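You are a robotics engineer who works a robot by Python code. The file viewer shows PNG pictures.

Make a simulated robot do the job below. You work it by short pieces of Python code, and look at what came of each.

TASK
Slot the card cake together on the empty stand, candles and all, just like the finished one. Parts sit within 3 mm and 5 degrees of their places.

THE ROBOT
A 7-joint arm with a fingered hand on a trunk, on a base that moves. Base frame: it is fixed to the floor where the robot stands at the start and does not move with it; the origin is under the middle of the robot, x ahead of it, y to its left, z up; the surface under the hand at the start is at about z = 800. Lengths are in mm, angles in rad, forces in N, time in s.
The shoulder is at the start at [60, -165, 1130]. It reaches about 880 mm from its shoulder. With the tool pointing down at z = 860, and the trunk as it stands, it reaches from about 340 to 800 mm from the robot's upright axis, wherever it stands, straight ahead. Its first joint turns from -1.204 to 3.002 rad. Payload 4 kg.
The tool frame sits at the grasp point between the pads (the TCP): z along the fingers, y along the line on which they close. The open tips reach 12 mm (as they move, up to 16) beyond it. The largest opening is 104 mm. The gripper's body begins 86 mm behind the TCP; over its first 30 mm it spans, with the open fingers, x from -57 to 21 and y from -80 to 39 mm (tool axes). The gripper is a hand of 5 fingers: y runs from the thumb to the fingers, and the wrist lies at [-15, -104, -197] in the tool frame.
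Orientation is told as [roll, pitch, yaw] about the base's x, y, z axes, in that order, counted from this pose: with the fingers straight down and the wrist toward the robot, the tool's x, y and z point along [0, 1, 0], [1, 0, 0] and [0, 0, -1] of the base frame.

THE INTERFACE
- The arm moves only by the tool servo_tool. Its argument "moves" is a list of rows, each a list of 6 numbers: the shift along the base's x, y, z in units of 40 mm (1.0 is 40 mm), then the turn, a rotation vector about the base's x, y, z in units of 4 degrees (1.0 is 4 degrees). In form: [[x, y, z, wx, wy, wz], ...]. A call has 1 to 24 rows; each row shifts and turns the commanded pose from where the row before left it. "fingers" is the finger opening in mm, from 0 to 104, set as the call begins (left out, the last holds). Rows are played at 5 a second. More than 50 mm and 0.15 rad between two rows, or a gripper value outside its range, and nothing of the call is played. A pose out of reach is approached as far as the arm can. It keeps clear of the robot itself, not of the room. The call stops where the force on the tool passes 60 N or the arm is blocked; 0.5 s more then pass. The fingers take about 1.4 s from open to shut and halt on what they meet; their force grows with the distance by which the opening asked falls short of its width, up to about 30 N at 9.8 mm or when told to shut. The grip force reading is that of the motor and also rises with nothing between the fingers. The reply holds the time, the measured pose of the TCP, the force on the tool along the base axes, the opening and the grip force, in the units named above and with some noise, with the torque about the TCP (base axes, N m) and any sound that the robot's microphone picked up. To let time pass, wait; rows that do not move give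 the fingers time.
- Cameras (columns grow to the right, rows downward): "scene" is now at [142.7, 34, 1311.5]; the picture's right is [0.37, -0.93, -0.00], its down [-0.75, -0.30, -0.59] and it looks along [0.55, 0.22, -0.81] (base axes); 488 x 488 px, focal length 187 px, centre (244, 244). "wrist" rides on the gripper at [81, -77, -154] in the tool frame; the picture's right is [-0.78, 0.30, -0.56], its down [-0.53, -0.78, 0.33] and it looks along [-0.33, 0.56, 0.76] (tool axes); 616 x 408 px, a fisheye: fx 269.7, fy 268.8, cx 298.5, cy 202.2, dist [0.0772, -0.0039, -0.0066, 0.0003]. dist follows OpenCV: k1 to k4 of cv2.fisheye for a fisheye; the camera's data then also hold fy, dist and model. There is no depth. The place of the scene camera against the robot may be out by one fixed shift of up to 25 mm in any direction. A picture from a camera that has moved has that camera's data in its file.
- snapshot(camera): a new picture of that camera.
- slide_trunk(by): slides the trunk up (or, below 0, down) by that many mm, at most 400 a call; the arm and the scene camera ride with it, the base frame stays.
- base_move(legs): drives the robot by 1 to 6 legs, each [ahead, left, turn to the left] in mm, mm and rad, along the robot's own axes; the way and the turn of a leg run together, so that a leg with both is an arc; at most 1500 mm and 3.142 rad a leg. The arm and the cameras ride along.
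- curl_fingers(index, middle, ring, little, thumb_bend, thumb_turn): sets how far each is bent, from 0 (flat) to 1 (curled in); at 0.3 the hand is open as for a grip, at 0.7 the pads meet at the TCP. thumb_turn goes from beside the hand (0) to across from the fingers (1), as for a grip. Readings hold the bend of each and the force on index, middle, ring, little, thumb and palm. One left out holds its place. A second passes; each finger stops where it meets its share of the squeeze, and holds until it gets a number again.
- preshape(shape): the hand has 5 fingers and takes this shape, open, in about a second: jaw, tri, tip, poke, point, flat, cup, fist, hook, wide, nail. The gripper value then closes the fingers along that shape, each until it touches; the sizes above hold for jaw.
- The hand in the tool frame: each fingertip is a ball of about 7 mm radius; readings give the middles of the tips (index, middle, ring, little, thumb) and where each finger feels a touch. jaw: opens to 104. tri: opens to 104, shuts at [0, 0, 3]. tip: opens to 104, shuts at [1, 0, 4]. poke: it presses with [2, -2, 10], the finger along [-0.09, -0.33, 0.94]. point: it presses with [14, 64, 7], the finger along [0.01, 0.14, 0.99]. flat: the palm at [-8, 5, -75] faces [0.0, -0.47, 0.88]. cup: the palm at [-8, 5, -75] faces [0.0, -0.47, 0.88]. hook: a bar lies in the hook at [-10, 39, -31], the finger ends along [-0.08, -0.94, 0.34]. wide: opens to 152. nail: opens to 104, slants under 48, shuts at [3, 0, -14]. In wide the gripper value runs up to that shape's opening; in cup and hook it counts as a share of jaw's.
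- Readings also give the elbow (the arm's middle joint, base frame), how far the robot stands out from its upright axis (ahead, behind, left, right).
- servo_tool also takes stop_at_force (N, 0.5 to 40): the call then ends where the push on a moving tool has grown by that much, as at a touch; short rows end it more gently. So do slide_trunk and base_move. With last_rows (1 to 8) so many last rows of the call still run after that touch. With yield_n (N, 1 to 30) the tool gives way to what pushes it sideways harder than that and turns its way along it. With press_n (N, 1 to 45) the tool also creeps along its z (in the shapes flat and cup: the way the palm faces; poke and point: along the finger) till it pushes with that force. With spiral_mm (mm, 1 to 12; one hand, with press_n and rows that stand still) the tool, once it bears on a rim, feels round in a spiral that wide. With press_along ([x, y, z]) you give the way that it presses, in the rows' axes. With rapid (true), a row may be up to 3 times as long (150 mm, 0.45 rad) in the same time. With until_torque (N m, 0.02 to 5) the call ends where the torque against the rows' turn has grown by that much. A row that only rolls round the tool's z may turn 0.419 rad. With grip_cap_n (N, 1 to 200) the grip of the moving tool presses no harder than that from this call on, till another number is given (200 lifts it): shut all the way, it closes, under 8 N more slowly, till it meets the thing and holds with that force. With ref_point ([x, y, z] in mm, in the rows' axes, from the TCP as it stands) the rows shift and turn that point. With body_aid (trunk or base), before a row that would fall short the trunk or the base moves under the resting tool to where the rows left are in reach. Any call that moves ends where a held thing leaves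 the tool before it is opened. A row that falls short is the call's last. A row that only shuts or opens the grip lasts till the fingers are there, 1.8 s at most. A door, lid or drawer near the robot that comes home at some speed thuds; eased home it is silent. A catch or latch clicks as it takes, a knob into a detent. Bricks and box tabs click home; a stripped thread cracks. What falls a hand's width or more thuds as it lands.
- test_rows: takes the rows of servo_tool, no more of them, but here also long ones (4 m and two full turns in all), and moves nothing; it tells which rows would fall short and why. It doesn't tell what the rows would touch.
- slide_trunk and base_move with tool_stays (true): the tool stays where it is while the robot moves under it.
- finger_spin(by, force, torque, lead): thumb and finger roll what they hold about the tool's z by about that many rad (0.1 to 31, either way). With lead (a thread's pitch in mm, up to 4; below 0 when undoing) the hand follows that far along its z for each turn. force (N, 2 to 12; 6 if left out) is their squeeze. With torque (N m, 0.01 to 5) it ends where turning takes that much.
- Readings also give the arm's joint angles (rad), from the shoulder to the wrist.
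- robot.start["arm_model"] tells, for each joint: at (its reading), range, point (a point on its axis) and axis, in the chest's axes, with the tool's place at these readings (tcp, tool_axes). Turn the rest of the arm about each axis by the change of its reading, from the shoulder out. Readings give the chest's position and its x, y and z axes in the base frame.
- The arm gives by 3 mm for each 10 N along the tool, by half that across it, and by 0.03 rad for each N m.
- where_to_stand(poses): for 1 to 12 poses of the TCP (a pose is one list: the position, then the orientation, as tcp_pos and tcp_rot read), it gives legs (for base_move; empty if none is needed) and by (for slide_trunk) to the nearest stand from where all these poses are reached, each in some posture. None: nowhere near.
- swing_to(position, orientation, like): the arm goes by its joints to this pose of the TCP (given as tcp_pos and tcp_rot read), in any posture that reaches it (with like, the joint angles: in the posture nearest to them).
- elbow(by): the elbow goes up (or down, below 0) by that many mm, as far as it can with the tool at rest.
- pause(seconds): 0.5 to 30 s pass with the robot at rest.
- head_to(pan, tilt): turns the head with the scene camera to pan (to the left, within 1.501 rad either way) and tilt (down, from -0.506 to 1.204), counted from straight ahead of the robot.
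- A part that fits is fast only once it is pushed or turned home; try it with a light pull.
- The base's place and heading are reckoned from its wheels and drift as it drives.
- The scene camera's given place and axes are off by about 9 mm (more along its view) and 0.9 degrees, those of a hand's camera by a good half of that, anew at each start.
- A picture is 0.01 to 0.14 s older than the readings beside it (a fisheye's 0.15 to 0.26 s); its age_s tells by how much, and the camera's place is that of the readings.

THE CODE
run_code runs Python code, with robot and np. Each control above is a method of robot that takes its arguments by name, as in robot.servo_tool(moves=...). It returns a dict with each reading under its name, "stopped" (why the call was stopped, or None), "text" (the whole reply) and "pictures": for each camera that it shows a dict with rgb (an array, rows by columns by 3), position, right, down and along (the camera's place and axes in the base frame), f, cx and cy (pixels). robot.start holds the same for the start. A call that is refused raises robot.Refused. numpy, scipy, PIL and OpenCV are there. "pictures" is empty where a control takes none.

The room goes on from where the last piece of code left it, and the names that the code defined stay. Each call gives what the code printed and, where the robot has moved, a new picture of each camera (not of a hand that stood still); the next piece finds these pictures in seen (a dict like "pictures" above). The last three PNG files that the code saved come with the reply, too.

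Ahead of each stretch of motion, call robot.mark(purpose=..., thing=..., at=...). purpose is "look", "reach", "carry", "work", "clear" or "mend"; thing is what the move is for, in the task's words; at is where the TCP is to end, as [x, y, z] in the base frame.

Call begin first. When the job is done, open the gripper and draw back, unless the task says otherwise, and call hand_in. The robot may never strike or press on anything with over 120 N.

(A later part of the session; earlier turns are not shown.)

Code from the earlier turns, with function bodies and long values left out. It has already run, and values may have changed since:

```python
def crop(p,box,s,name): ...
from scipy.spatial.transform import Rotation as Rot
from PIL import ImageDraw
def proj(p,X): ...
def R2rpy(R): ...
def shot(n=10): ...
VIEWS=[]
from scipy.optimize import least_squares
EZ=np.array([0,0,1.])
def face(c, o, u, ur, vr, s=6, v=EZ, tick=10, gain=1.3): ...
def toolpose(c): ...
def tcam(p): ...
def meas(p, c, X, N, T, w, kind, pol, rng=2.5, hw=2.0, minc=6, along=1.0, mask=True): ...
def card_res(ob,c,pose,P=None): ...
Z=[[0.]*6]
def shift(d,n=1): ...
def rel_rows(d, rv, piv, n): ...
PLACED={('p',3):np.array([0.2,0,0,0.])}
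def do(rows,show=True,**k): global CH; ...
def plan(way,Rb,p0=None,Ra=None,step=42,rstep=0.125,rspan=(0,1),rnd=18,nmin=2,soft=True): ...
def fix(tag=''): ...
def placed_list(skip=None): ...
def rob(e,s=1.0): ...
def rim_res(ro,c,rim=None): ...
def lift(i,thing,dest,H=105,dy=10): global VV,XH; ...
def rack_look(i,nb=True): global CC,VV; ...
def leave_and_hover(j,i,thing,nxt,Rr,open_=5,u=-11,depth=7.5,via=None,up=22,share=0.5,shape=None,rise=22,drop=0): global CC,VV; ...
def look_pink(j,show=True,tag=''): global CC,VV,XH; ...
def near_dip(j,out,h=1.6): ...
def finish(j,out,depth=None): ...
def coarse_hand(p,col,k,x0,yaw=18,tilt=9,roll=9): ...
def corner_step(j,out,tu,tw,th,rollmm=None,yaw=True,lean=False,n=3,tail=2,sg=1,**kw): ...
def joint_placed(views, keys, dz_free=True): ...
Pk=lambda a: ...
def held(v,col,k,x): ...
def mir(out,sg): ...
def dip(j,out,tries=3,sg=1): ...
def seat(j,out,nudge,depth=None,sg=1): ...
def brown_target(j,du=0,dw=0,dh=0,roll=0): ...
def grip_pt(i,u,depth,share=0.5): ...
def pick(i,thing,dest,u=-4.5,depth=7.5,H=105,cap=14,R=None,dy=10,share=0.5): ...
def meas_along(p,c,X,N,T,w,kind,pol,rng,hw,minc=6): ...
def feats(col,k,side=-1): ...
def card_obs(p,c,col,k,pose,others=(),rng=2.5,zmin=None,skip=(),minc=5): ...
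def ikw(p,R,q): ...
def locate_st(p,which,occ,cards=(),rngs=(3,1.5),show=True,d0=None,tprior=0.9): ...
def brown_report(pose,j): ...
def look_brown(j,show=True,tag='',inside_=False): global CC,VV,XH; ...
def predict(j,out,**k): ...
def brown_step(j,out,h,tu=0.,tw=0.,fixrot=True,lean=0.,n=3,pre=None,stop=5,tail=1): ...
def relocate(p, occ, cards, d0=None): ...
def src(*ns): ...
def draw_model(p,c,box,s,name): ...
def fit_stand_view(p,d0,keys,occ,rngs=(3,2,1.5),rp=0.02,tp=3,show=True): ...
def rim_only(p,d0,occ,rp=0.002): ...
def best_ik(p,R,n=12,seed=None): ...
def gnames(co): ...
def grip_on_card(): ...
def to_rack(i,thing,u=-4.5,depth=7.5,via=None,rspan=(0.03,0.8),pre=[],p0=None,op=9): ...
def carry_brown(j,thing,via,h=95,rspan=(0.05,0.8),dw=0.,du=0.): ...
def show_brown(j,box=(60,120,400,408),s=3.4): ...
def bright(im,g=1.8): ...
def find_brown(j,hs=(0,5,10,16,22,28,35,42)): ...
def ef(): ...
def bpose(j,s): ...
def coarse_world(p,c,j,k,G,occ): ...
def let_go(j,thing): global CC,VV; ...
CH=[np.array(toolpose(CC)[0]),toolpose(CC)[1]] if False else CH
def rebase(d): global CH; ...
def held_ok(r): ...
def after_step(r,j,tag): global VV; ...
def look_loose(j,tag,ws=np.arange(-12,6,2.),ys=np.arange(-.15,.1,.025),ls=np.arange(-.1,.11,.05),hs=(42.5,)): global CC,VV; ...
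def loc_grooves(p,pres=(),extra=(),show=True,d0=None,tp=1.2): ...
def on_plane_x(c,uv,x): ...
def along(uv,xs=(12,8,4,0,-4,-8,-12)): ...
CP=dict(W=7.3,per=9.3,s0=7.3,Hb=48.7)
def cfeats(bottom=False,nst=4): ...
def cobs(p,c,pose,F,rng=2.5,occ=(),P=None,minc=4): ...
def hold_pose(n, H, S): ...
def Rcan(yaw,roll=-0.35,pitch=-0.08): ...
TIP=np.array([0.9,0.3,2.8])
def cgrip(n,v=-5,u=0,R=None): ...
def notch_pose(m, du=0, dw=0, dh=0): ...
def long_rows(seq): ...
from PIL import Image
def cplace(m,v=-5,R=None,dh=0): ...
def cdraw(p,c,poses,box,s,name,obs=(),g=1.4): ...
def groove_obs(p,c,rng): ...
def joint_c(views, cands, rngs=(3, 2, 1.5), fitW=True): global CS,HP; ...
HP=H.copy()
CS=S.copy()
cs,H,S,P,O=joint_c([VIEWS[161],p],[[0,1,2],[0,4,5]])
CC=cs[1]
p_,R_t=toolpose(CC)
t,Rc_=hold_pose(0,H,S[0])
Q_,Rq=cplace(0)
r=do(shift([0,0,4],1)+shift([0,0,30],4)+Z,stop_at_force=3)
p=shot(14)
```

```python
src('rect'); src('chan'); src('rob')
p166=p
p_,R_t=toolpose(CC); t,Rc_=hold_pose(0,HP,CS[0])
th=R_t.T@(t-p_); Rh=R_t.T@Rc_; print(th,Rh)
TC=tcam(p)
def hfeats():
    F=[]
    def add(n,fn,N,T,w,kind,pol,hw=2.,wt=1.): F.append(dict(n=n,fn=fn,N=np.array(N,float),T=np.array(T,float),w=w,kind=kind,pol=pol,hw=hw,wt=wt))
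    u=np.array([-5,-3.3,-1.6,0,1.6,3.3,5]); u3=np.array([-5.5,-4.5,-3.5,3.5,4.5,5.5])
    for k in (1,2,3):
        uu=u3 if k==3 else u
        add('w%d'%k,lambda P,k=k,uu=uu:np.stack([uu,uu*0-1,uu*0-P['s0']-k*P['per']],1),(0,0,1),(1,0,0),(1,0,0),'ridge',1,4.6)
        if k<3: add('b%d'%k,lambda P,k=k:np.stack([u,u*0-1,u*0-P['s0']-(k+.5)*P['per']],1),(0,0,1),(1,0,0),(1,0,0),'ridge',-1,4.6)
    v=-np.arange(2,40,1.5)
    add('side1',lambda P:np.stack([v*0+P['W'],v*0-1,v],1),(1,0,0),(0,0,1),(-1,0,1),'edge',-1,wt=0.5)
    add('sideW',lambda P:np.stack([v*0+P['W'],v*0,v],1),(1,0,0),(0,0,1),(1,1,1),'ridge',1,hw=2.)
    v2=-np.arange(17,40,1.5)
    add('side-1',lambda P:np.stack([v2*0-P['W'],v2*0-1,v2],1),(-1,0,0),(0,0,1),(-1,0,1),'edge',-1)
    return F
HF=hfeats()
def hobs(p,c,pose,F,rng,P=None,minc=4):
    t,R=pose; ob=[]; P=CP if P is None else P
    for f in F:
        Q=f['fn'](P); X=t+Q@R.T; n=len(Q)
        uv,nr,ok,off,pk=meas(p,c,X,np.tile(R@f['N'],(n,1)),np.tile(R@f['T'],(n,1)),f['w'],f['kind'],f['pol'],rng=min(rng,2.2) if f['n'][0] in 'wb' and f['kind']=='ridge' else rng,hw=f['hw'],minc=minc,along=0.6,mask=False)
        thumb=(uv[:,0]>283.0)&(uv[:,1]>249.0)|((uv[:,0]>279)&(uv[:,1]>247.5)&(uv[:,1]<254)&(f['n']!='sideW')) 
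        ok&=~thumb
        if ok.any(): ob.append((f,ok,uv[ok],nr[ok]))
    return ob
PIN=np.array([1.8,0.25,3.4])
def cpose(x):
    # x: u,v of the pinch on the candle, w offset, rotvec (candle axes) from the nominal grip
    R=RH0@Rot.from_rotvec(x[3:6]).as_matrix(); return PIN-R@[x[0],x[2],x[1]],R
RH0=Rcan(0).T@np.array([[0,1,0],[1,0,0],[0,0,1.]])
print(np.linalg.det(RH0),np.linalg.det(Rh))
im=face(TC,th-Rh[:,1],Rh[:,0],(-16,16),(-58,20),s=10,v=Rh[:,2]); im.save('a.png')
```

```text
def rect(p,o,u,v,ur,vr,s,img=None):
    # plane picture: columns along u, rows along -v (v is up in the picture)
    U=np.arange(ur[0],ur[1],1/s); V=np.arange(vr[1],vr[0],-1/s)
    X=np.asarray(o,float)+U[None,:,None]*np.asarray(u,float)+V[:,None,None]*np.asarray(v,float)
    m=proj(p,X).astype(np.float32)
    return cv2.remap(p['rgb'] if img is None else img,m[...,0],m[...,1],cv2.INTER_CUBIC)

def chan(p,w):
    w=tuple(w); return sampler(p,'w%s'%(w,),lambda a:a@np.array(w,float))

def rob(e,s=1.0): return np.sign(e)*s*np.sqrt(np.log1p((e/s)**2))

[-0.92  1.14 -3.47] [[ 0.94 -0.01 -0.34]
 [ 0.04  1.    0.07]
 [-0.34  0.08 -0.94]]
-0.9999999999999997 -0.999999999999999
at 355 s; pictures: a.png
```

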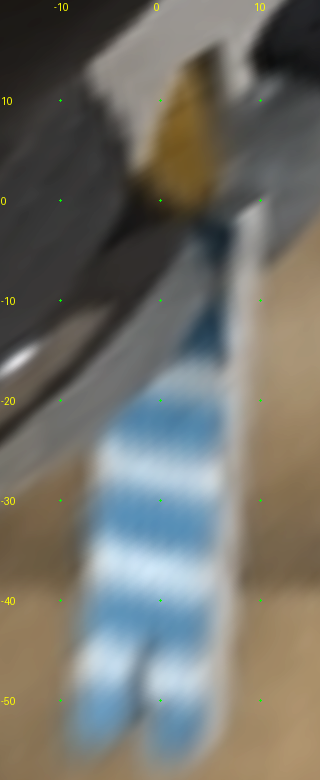

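```python
def hfeats():
    F=[]
    def add(n,fn,N,T,w,kind,pol,hw=2.,wt=1.): F.append(dict(n=n,fn=fn,N=np.array(N,float),T=np.array(T,float),w=w,kind=kind,pol=pol,hw=hw,wt=wt))
    u=np.array([-5.4,-4,-2.7,-1.3,0,1.3,2.7,4,5.2]); u3=np.array([-5.2,-4.2,4,5])
    for k in (2,3,4):
        uu=u3 if k==4 else u
        add('w%d'%k,lambda P,k=k,uu=uu:np.stack([uu,uu*0-1,uu*0-P['s0']-k*P['per']],1),(0,0,1),(1,0,0),(1,0,0),'ridge',1,4.6,wt=0.5 if k==4 else 1)
    for k in (1,2,3):
        uu=u[3:] if k==1 else (u3 if k==3 else u)
        add('b%d'%k,lambda P,k=k,uu=uu:np.stack([uu,uu*0-1,uu*0-P['s0']-(k+.5)*P['per']],1),(0,0,1),(1,0,0),(1,0,0),'ridge',-1,4.6,wt=0.5 if k!=2 else 1)
    vb=-np.array([11,12.5,19.5,21,22.5,28.7,30.2,31.7,37.9,39.3,40.8,47])
    add('side1',lambda P:np.stack([vb*0+P['W'],vb*0-1,vb],1),(1,0,0),(0,0,1),(1,0,0),'edge',1,wt=0.7)
    v=-np.arange(2,47,1.5)
    add('sideW',lambda P:np.stack([v*0+P['W'],v*0+1,v],1),(1,0,0),(0,0,1),(0,0,1),'edge',-1,wt=0.7)
    v2=-np.arange(24,47,1.5)
    add('side-1',lambda P:np.stack([v2*0-P['W'],v2*0-1,v2],1),(-1,0,0),(0,0,1),(0,0,1),'edge',-1)
    return F
HF=hfeats()
def hobs(p,c,pose,F,rng,P=None,minc=4):
    t,R=pose; ob=[]; P=CP if P is None else P
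    for f in F:
        Q=f['fn'](P); X=t+Q@R.T; n=len(Q)
        uv,nr,ok,off,pk=meas(p,c,X,np.tile(R@f['N'],(n,1)),np.tile(R@f['T'],(n,1)),f['w'],f['kind'],f['pol'],rng=min(rng,2.2) if f['kind']=='ridge' else rng,hw=f['hw'],minc=minc,along=0.6,mask=False)
        ok&=~((uv[:,0]>281.5)&(uv[:,1]>252.0))
        if ok.any(): ob.append((f,ok,uv[ok],nr[ok]))
    return ob
def cfit(p,x0,pri,rngs=(3,2,1.3,1.0),sig=(1.,1.,0.3,0.15,0.15,0.15),show=True):
    TC=tcam(p); x=np.array(x0,float)
    for rng in rngs:
        ob=hobs(p,TC,cpose(x),HF,rng)
        so=least_squares(lambda x:np.r_[rob(card_res(ob,TC,cpose(x),CP)/max(0.15,0.1*rng),1.5)*0.6,(x-pri)/sig],x,x_scale=[1,1,1,.02,.02,.02]); x=so.x
    cov=np.linalg.inv(so.jac.T@so.jac); e=card_res(ob,TC,cpose(x),CP)
    if show: print('cfit',len(e),'mad %.2f'%np.median(np.abs(e)),'u,v,w',x[:3],'rot(u,w,up) deg',np.degrees(x[3:]),'sd',np.sqrt(np.diag(cov))[:3],np.degrees(np.sqrt(np.diag(cov))[3:]),[(o[0]['n'],round(float(card_res([o],TC,cpose(x),CP).mean()),2)) for o in ob])
    return x,ob,cov
pri=np.array([0.3,-6.4,0,0,0,0]); 
best=None
for a in (-0.08,0,0.08):
    x,ob,cov=cfit(p,pri+[0,0,0,a,0,0],pri)
XC=x; TC=tcam(p); t,R=cpose(x)
cdraw(p,TC,[(t,R)],(235,225,335,280),11,'b.png',[ob])
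face(TC,t-R[:,1],R[:,0],(-16,16),(-58,20),s=12,v=R[:,2]).save('a.png')
```

```text
cfit 98 mad 0.10 u,v,w [-0.72 -7.43 -0.45] rot(u,w,up) deg [-2.71  0.37 -7.3 ] sd [0.42 0.44 0.25] [0.42 0.65 0.39] [('w2', 0.05), ('w3', 0.01), ('w4', -0.01), ('b1', -0.04), ('b2', -0.02), ('b3', -0.05), ('side1', -0.17), ('sideW', 0.09), ('side-1', 0.11)]
cfit 98 mad 0.10 u,v,w [-0.72 -7.43 -0.45] rot(u,w,up) deg [-2.71  0.37 -7.3 ] sd [0.42 0.44 0.25] [0.42 0.65 0.39] [('w2', 0.05), ('w3', 0.01), ('w4', -0.01), ('b1', -0.04), ('b2', -0.02), ('b3', -0.05), ('side1', -0.17), ('sideW', 0.09), ('side-1', 0.11)]
cfit 98 mad 0.10 u,v,w [-0.72 -7.43 -0.45] rot(u,w,up) deg [-2.71  0.37 -7.3 ] sd [0.42 0.44 0.25] [0.42 0.65 0.39] [('w2', 0.05), ('w3', 0.01), ('w4', -0.01), ('b1', -0.04), ('b2', -0.02), ('b3', -0.05), ('side1', -0.17), ('sideW', 0.09), ('side-1', 0.11)]
at 355 s; pictures: b.png, a.png
```

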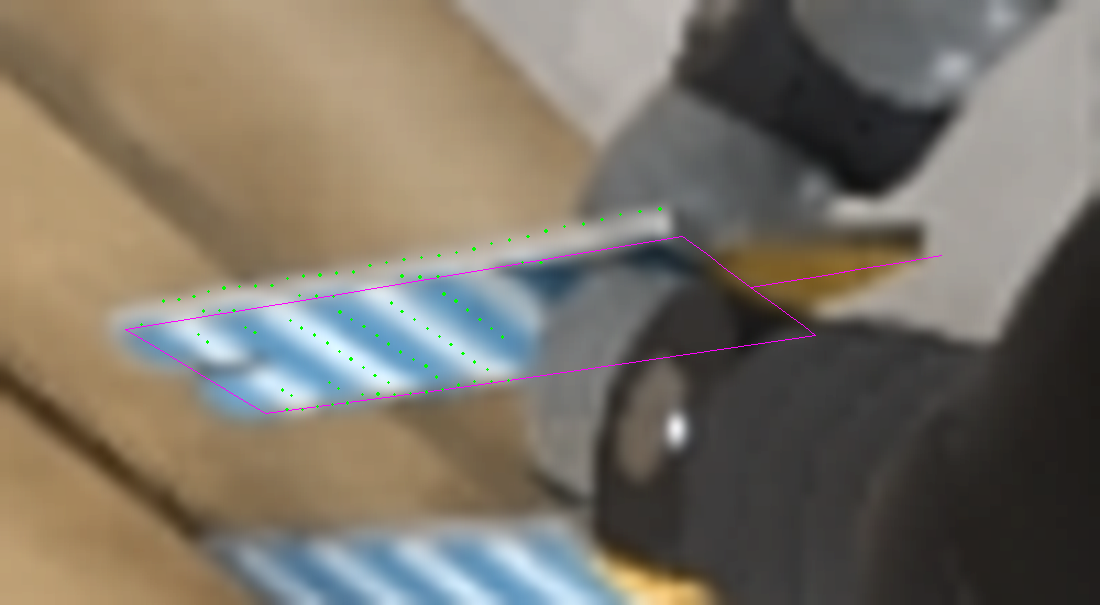

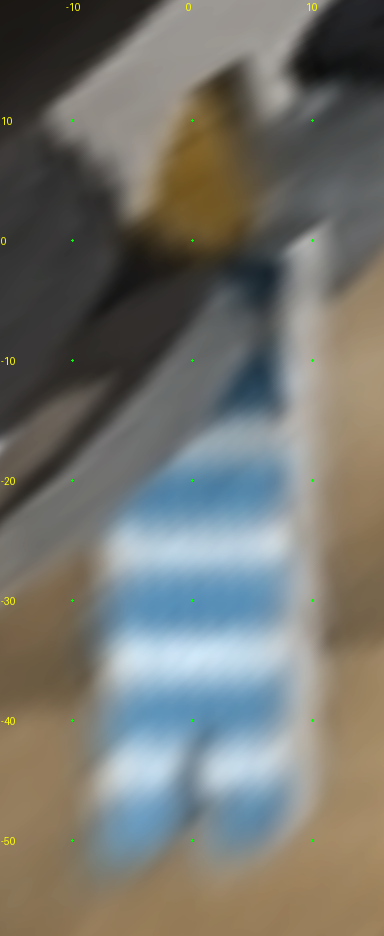

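```python
CP['Hbot']=51.2; SEAT=35.5
def cwant(m,h,du=0,dw=0):
    t,R=notch_pose(m,du,dw,SEAT+h); return t,R
def ctool(pose,x):
    t,R=pose; th,Rh=cpose(x); Rt=R@Rh.T; return t-Rt@th,Rt
def cworld(c,x):
    p_,R_=toolpose(c); th,Rh=cpose(x); return p_+R_@th,R_@Rh
def creport(m,pose,tag=''):
    t,R=pose; t0,B=cwant(m,0); b=B.T@(t+R@[0,0,-CP['Hbot']]-(t0-EZ*CP['Hbot'])); tp=B.T@(t-t0); rv=np.degrees(B.T@Rot.from_matrix(R@B.T).as_rotvec())
    print(tag,'bottom du,dw,h',b,'top du,dw',tp[:2],'rot about u,w,up (deg)',rv); return b,rv
Q_,Rq=ctool(cwant(0,23),XC); Rq=Rot.from_rotvec(-np.array([5.5,3,8])/1000).as_matrix()@Rq
print(Q_,R2rpy(Rq))
rows=plan([CH[0]+[-5,20,45],[672,290,975],Q_+[0,-25,18],Q_],Rq,rspan=(0.05,0.9))+Z
print(len(rows),robot.test_rows(moves=rows)['text'][:100])
r=do(rows); print(r['fingertips'],r['touch'])
p=shot(14)
Image.fromarray(p['rgb']).resize((1232,816),Image.LANCZOS).save('a.png')
```

```text
[628.15 435.25 959.68] [-0.35 -0.13 -0.14]
13 every row is in reach
fingertips at the last pose, as now bent (base frame): [[636.0, 434.0, 955.0],
t 358.1 stop None p [629.2, 435.4, 959.5] rot [-0.345, -0.123, -0.141] F [0.6, 0.2, 0.0] T [0.02, -0.01, 0.02] w 0.0 g 6.8 ff [5.4, 0.0, 0.0, 0.0, 5.4, 0.0]
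[[2.1, 6.2, 3.7], [-8.7, -2.3, -59.4], [-23.9, -4.1, -66.5], [-35.9, -6.1, -70.0], [1.5, -5.7, 3.5]] [[2.2, 0.8, 2.6], None, None, None, [1.0, -0.6, 3.7]]
at 358 s; pictures: scene, wrist, a.png
```

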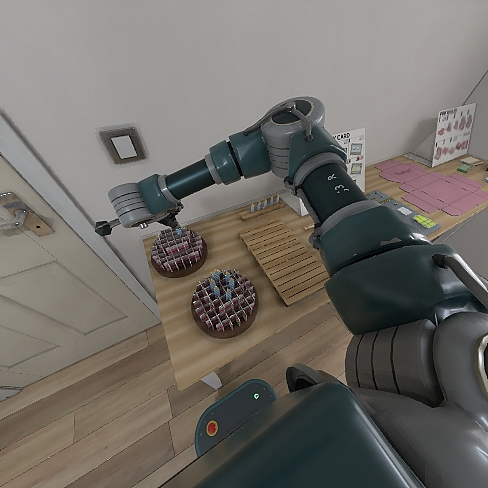

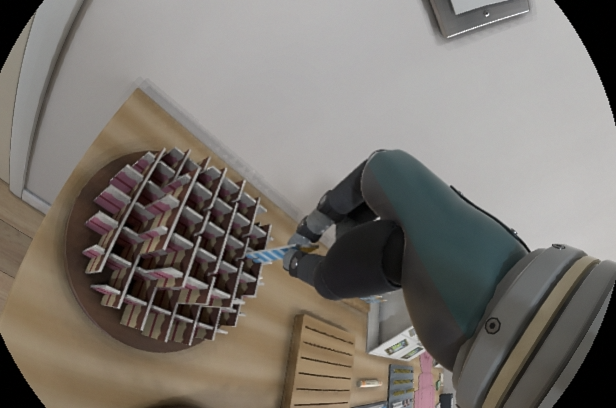

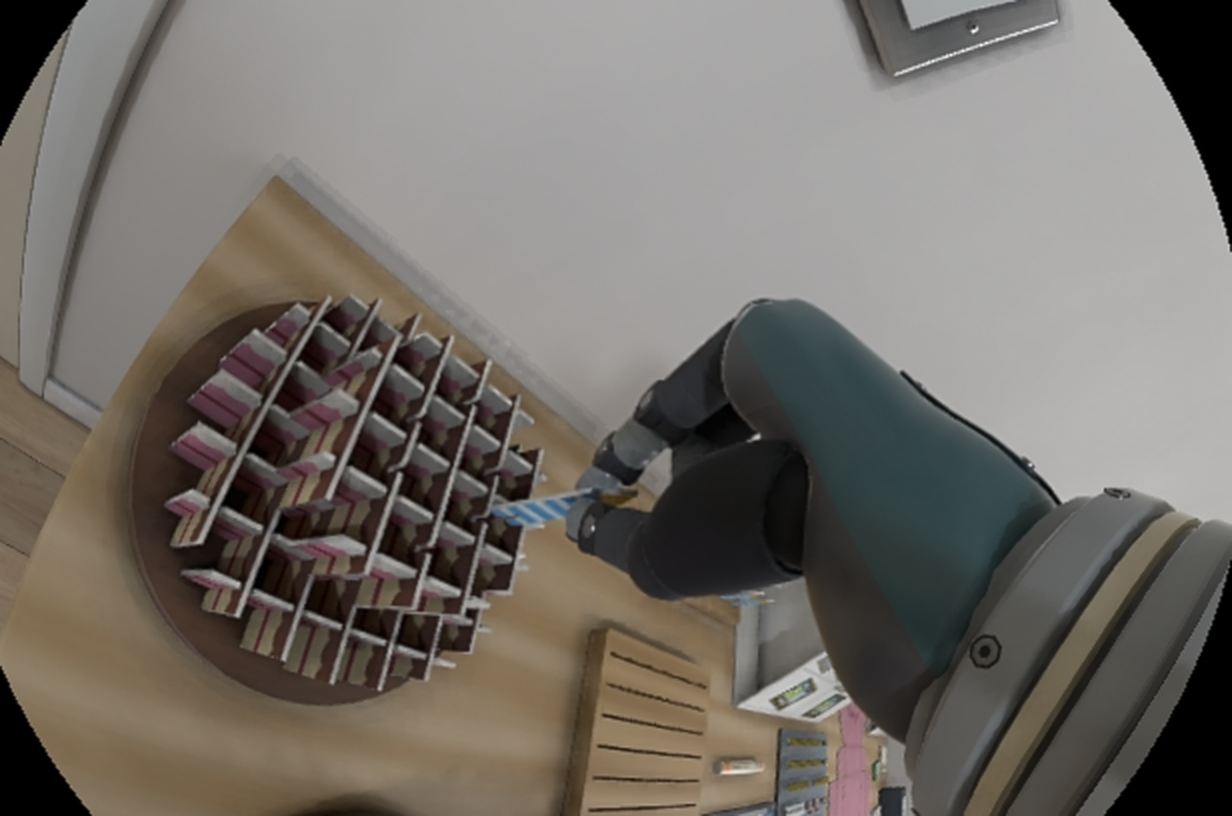

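```python
CC=locate_st(p,[],placed_list(),cards=list(PLACED),rngs=(4,2.5,1.5),tprior=1.5); fix('c0 above')
x,ob,cov=cfit(p,XC,pri)
pose=cworld(CC,XC); creport(0,pose,'old x'); creport(0,cworld(CC,x),'new x')
def ndraw(p,c,poses,box,s,name,g=1.4):
    im=bright(crop(p,box,s,name),g); d=ImageDraw.Draw(im); box=np.array(box)
    def pl(X,col): d.line([tuple(u) for u in (proj(c,X)-box[:2]+0.5)*s],fill=col)
    for m in range(6):
        t,B=notch_pose(m)
        pl(t+np.array([[1,-4,0],[1,-1.2,0],[1,-1.2,-6.5],[1,1.2,-6.5],[1,1.2,0],[1,4,0]])@B.T,(0,255,0))
    W=CP['W']; Hb=CP['Hbot']
    for t,R in poses: pl(t+np.array([[W,-1,0],[W,-1,-Hb],[1.2,-1,-Hb],[1.2,-1,-42],[-1.2,-1,-42],[-1.2,-1,-Hb],[-W,-1,-Hb],[-W,-1,0]])@R.T,(255,0,255))
    im.save(name); return im
ndraw(p,CC,[pose],(180,195,300,305),9,'a.png'); bright(crop(p,(180,195,300,305),9,'b.png'),1.4).save('b.png')
```

```text
locate rim 10 mad 0.22 cards [20, 54, 80, 85, 80, 73, 0, 22, 118, 84, 122, 153, 163, 163] mad 0.12 d [-0.47 -0.28  5.74] [-0.14 -0.01 -0.9 ]
c0 above tool [629.51 433.15 958.68] actual-chain [ 1.36 -2.1  -1.  ] [1.07 3.4  8.33]
cfit 91 mad 0.09 u,v,w [-0.88 -7.63 -0.38] rot(u,w,up) deg [-2.92  0.01 -6.62] sd [0.42 0.43 0.25] [0.42 0.66 0.48] [('w2', 0.01), ('w3', 0.02), ('w4', 0.05), ('b1', -0.03), ('b2', -0.02), ('b3', -0.03), ('side1', -0.02), ('sideW', 0.04), ('side-1', 0.09)]
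old x bottom du,dw,h [-2.26  1.42 22.  ] top du,dw [-2.03  1.43] rot about u,w,up (deg) [ 0.01 -0.25  0.02]
new x bottom du,dw,h [-1.81  1.22 22.21] top du,dw [-1.93  1.4 ] rot about u,w,up (deg) [ 0.2   0.13 -0.66]
at 358 s; pictures: a.png, b.png
```

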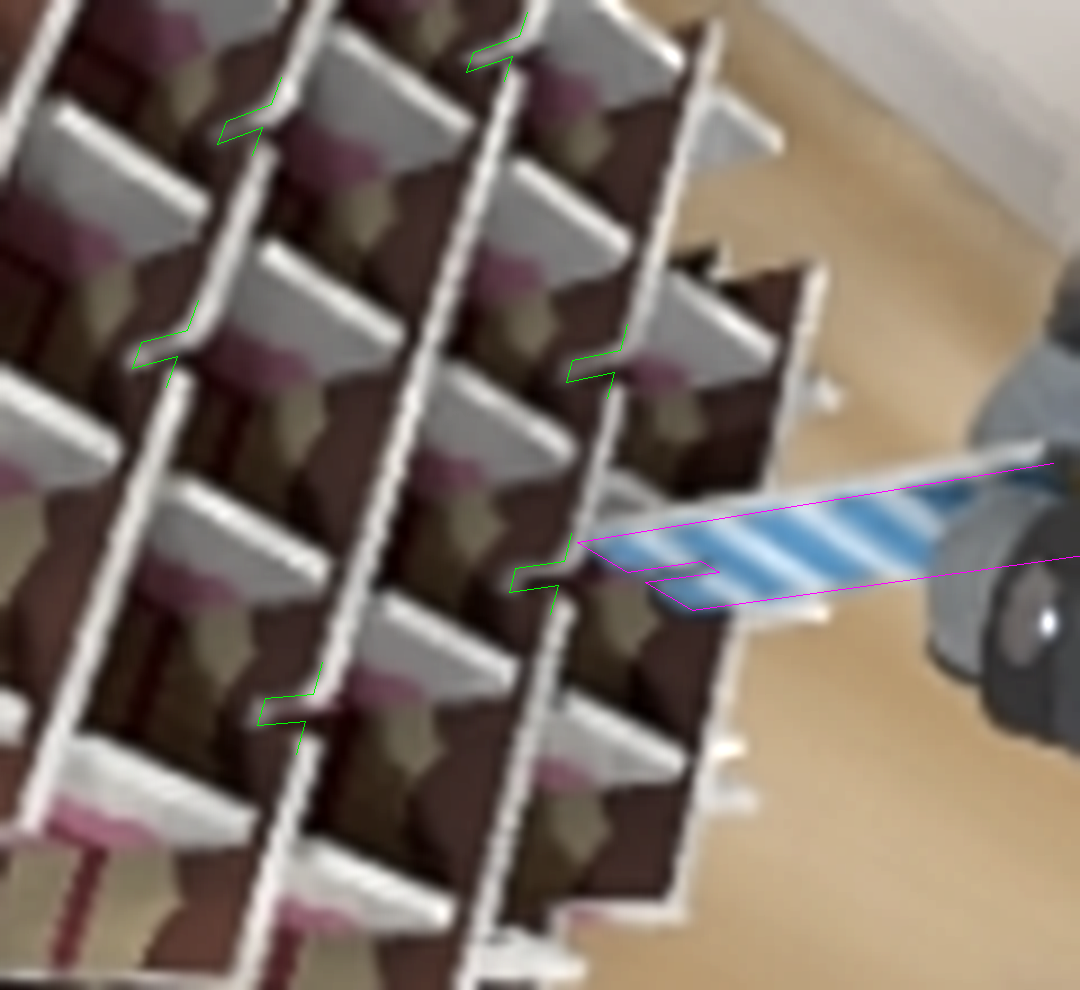

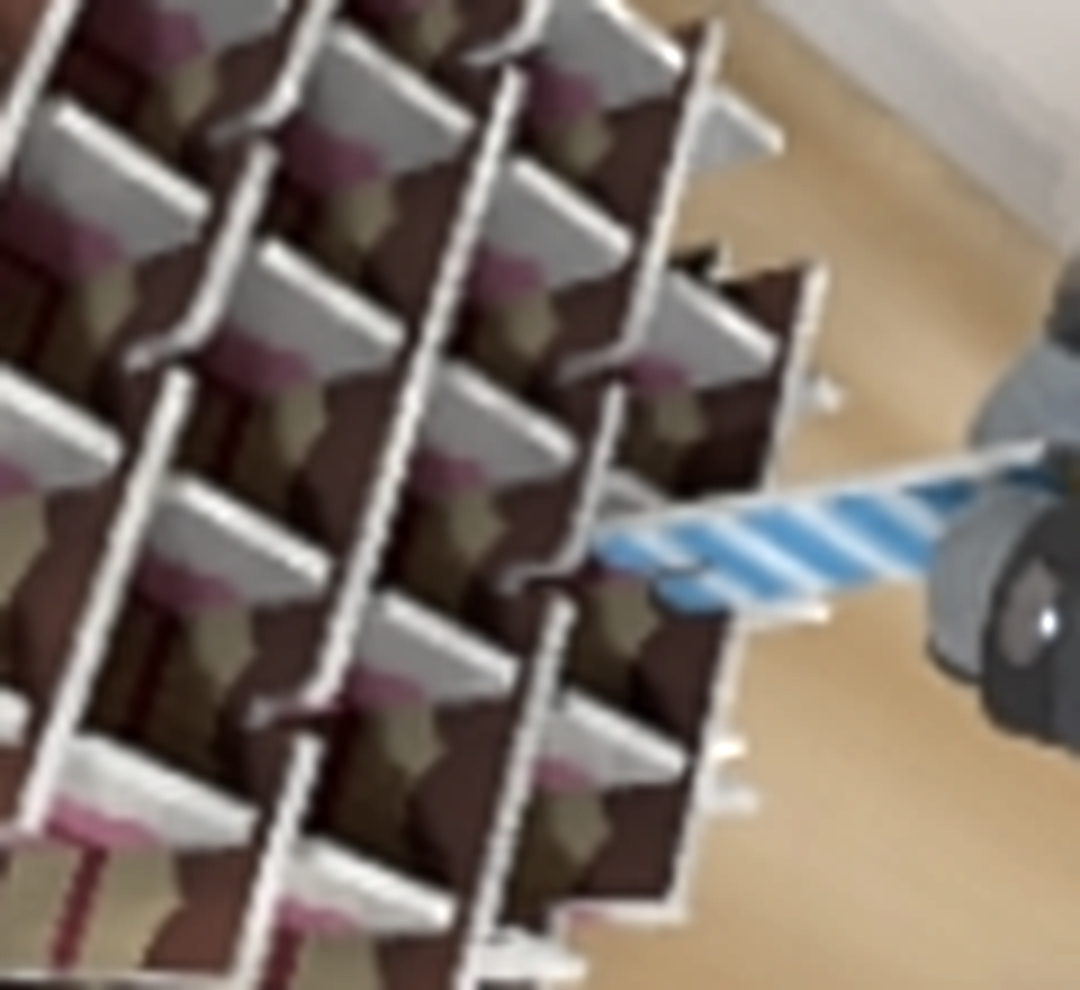

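```python
XC=(XC+x)/2
def cmove(m,du,dw,dh,n=2,rv=None,tail=1,**k):
    t0,B=cwant(m,0); d=B@[du,dw,dh]
    if rv is None: rows=shift(d,n)
    else:
        t,R=cworld(CC,XC); rows=rel_rows(d,B@np.radians(rv)*-1*np.linalg.det(B)*-1 if False else np.radians(B@rv),t+R@[0,0,-CP['Hbot']],n)
    return do(rows+Z*tail,**k)
def clook(m,tag='',held=True,box=(200,205,310,295),s=10,n=14):
    global CC,p,xn
    p=shot(n); CC=locate_st(p,[],placed_list(),cards=list(PLACED),rngs=(4,2.5,1.5),tprior=1.5); fix(tag)
    xn,ob,cov=cfit(p,XC,pri); creport(m,cworld(CC,XC),'old x'); pose=cworld(CC,xn); b=creport(m,pose,'new x')
    a=ndraw(p,CC,[pose],box,s,'a.png'); bright(crop(p,box,s,'b.png'),1.4).save('b.png'); return b
r=cmove(0,1.4,-0.9,-5.6,stop_at_force=2.5)
clook(0,'c0 h16')
```

```text
t 359.2 stop None p [627.2, 436.2, 953.4] rot [-0.345, -0.123, -0.141] F [0.1, 1.2, -0.9] T [0.01, 0.0, -0.02] w 1.6 g 7.2 ff [6.2, 0.0, 0.0, 0.0, 6.1, 0.0]
locate rim 10 mad 0.29 cards [18, 45, 81, 83, 79, 71, 0, 20, 113, 76, 107, 146, 157, 164] mad 0.12 d [0.43 0.06 5.99] [-0.39  0.96 -0.87]
c0 h16 tool [627.4  435.97 953.01] actual-chain [ 0.1  -0.71 -1.06] [1.7  2.81 8.25]
cfit 93 mad 0.08 u,v,w [-1.05 -7.34 -0.34] rot(u,w,up) deg [-1.96  0.14 -5.34] sd [0.4  0.43 0.25] [0.43 0.65 0.44] [('w2', -0.01), ('w3', 0.09), ('w4', 0.03), ('b1', -0.04), ('b2', -0.01), ('b3', -0.13), ('side1', -0.02), ('sideW', 0.06), ('side-1', 0.11)]
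old x bottom du,dw,h [ 0.74 -0.86 16.44] top du,dw [ 0.76 -0.79] rot about u,w,up (deg) [ 0.07 -0.03 -0.32]
new x bottom du,dw,h [ 1.   -0.25 16.26] top du,dw [ 1.   -0.94] rot about u,w,up (deg) [-0.78  0.01 -1.94]
at 359 s; pictures: scene, wrist, a.png, b.png
```

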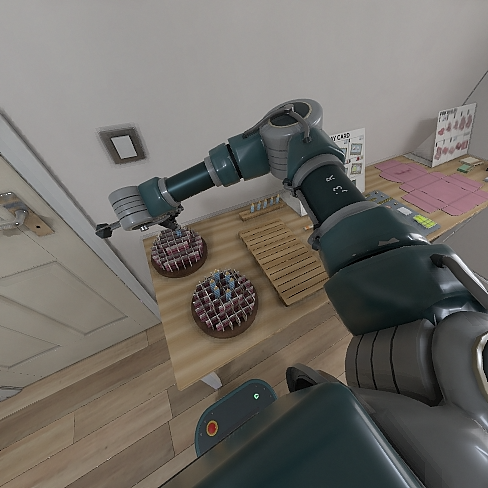

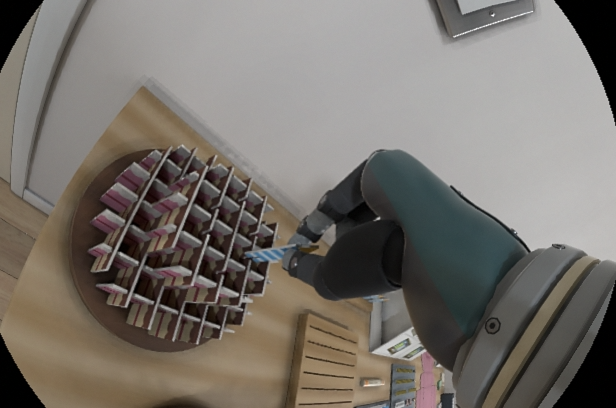

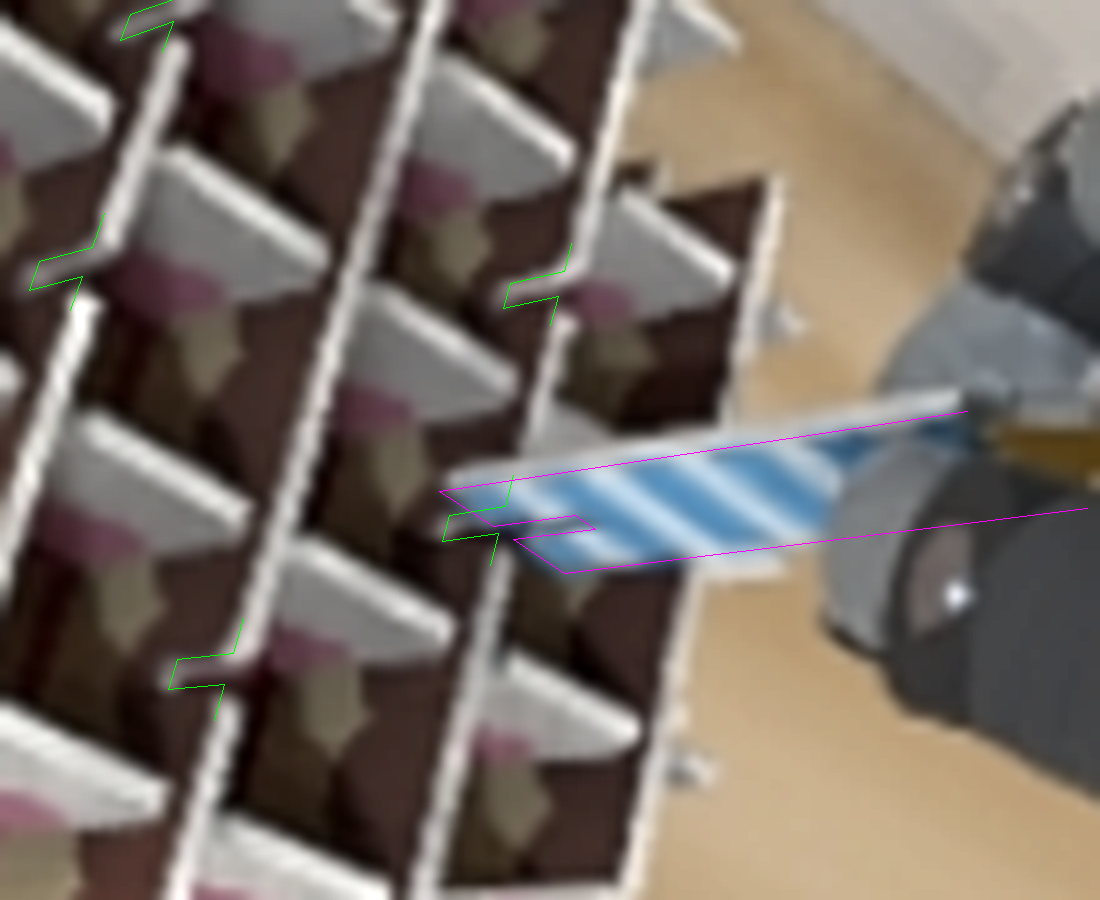

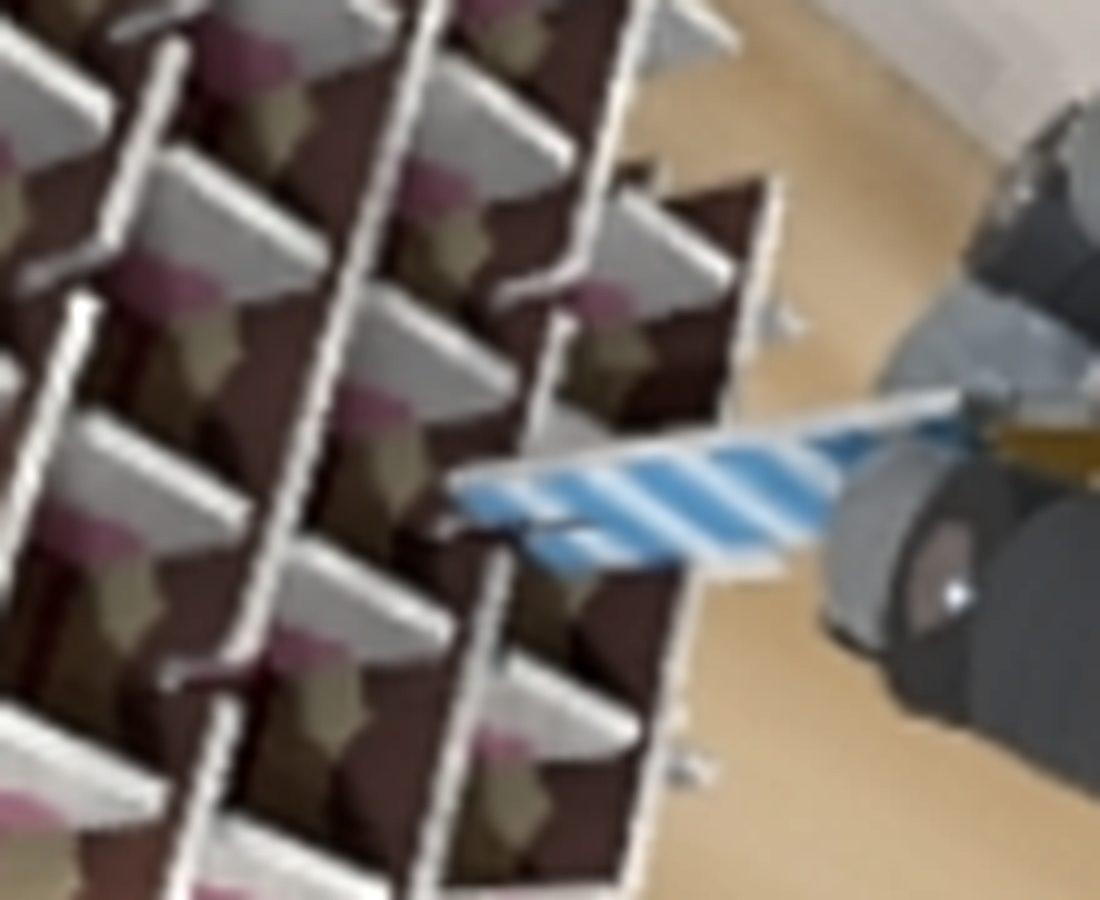

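```python
XC=xn.copy()
r=do(shift(cwant(0,0)[1]@[-0.7,0.15,-2.5],1)+shift([0,0,-5.5],3)+Z,stop_at_force=2.5); print(r['fingertips'],r['touch'])
clook(0,'c0 h8')
```

```text
t 360.5 stop None p [628.4, 435.2, 944.7] rot [-0.345, -0.123, -0.141] F [-0.5, 0.7, 0.3] T [-0.01, -0.03, -0.01] w 1.6 g 7.0 ff [5.7, 0.0, 0.0, 0.0, 5.7, 0.0]
[[2.4, 5.9, 3.5], [-8.7, -2.3, -59.4], [-23.9, -4.1, -66.5], [-35.9, -6.1, -70.0], [0.8, -6.8, 3.1]] [[2.8, 0.6, 3.0], None, None, None, [1.7, -1.3, 3.5]]
locate rim 8 mad 0.29 cards [15, 45, 76, 84, 76, 75, 0, 18, 109, 71, 99, 145, 151, 159] mad 0.12 d [-0.74  1.26  6.47] [-2.4  -0.25 -0.05]
c0 h8 tool [627.48 434.29 945.8 ] actual-chain [ 0.05 -1.69 -0.28] [1.51 2.65 7.64]
cfit 88 mad 0.08 u,v,w [-0.99 -7.43 -0.39] rot(u,w,up) deg [-0.59  0.17 -4.17] sd [0.4  0.44 0.25] [0.43 0.63 0.45] [('w2', 0.04), ('w3', 0.07), ('w4', 0.01), ('b1', -0.02), ('b2', -0.08), ('b3', -0.07), ('side1', -0.03), ('sideW', 0.03), ('side-1', 0.12)]
old x bottom du,dw,h [-0.69 -0.1   9.05] top du,dw [-0.68 -0.81] rot about u,w,up (deg) [-0.79  0.   -1.98]
new x bottom du,dw,h [-0.87  1.    9.17] top du,dw [-0.74 -0.92] rot about u,w,up (deg) [-2.15 -0.09 -3.16]
at 361 s; pictures: scene, wrist, a.png, b.png
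```

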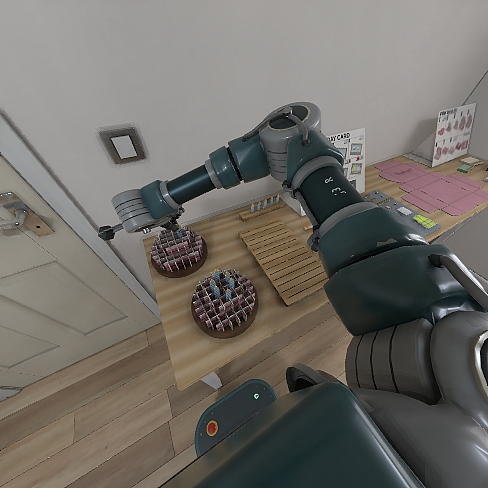

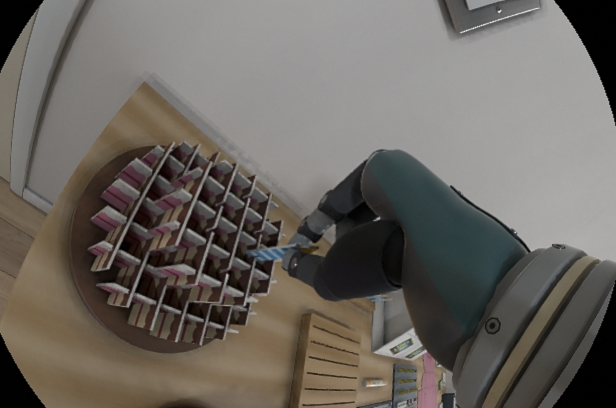

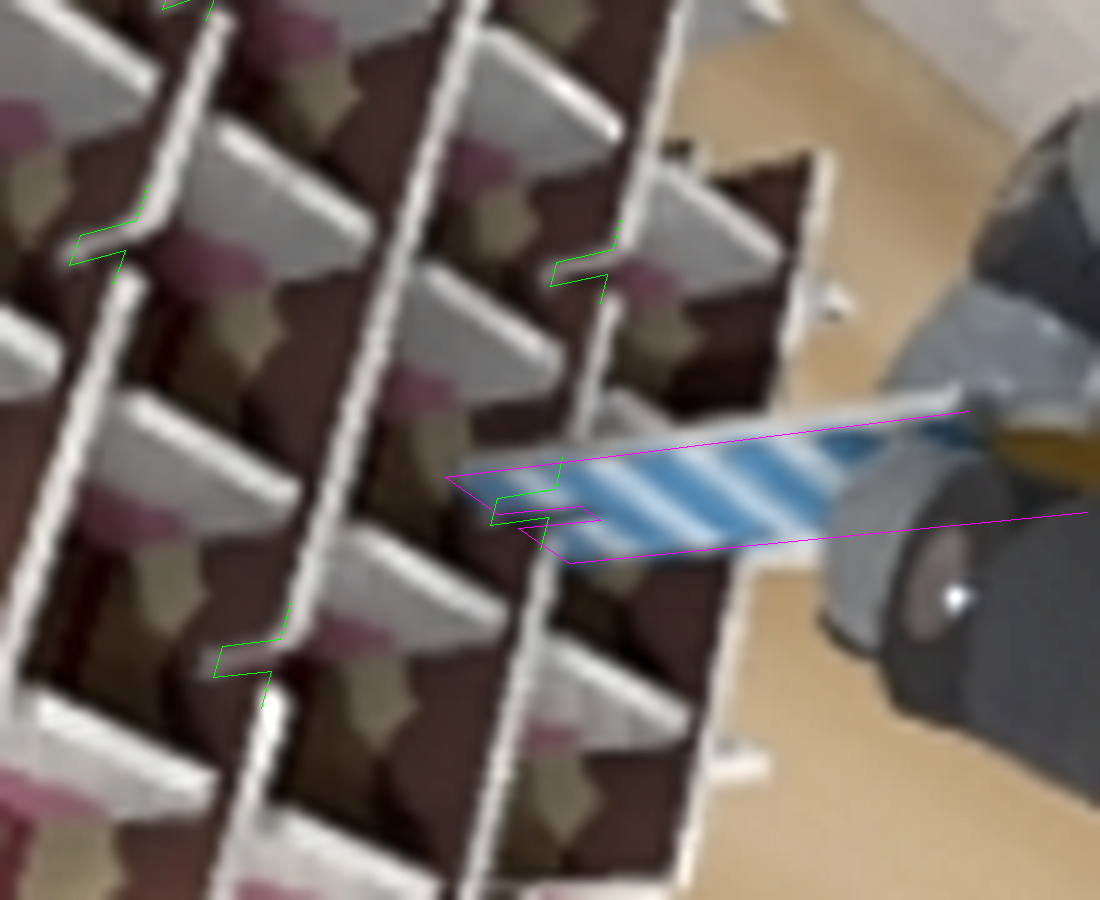

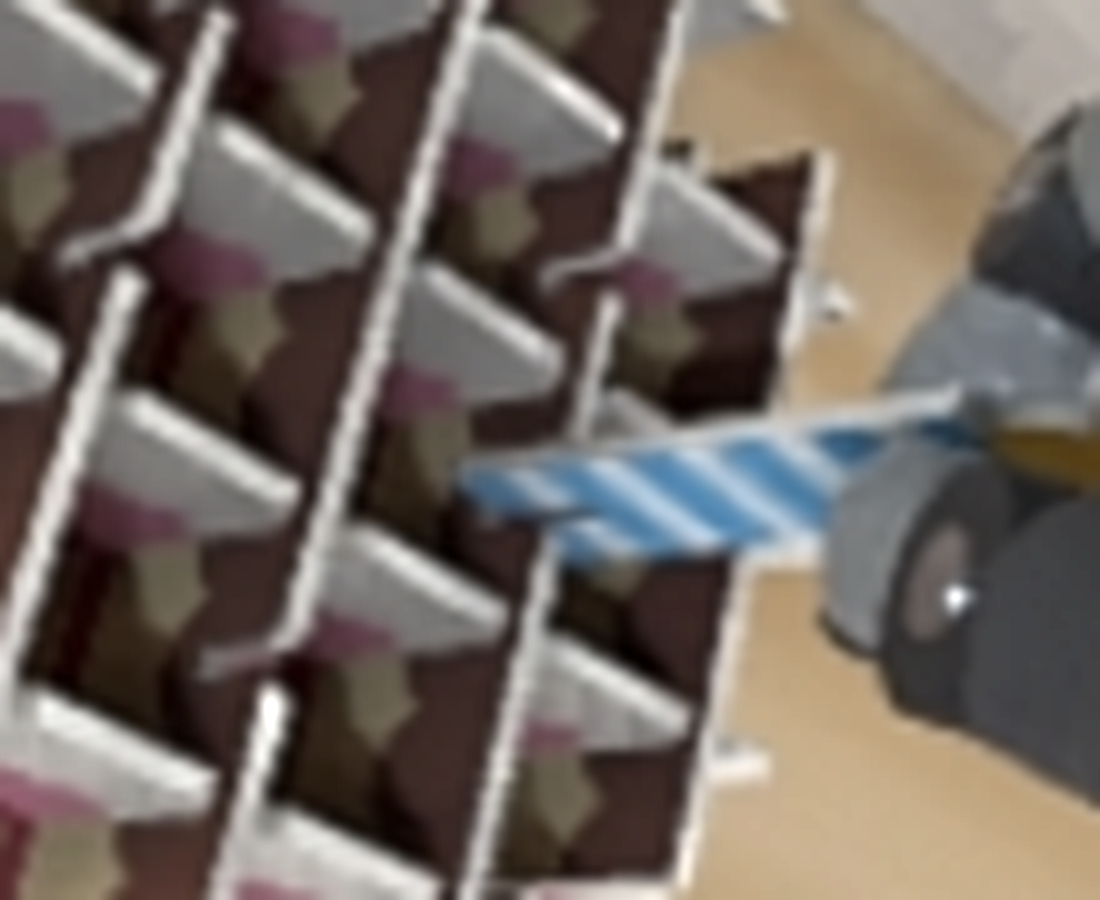

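```python
XC=xn.copy()
def cmove(m,du,dw,dh,n=2,rv=None):
    t0,B=cwant(m,0); d=B@[du,dw,dh]
    if rv is None: return shift(d,n)
    t,R=cworld(CC,XC); return rel_rows(d,np.radians(B@np.array(rv,float)),t+R@[0,0,-CP['Hbot']],n)
r=do(cmove(0,0.6,-0.8,-1.5,2,[2.0,0,3.2])+shift([0,0,-5.5],3)+Z,stop_at_force=2.5); print(r['fingertips'],r['touch'])
clook(0,'c0 h2')
```

```text
t 362.2 stop None p [630.0, 435.2, 937.0] rot [-0.348, -0.092, -0.084] F [-0.1, -0.3, 0.6] T [-0.04, -0.02, 0.02] w 1.6 g 7.2 ff [5.6, 0.0, 0.0, 0.0, 5.9, 0.0]
[[2.4, 5.9, 3.5], [-8.7, -2.3, -59.4], [-23.9, -4.1, -66.5], [-35.9, -6.1, -70.0], [0.8, -6.8, 3.1]] [[1.3, 1.3, 1.7], None, None, None, [1.3, -0.8, 2.6]]
locate rim 9 mad 0.18 cards [14, 46, 70, 80, 78, 75, 0, 18, 109, 62, 96, 134, 148, 153] mad 0.12 d [-0.21 -1.04  2.02] [-0.43  0.24 -0.12]
c0 h2 tool [630.51 435.82 937.16] actual-chain [ 2.13 -0.61 -1.99] [ 1.66 -2.55  6.07]
cfit 93 mad 0.08 u,v,w [-1.02 -7.27 -0.32] rot(u,w,up) deg [-2.01  2.93 -3.78] sd [0.37 0.45 0.25] [0.48 0.65 0.42] [('w2', 0.04), ('w3', 0.0), ('w4', -0.01), ('b1', -0.11), ('b2', 0.04), ('b3', -0.14), ('side1', 0.01), ('sideW', 0.0), ('side-1', 0.04)]
old x bottom du,dw,h [0.89 2.49 0.47] top du,dw [0.95 2.08] rot about u,w,up (deg) [-0.46 -0.07 -0.04]
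new x bottom du,dw,h [-1.15  1.26  0.31] top du,dw [1.32 2.22] rot about u,w,up (deg) [ 1.07 -2.77 -0.45]
at 362 s; pictures: scene, wrist, a.png, b.png
```

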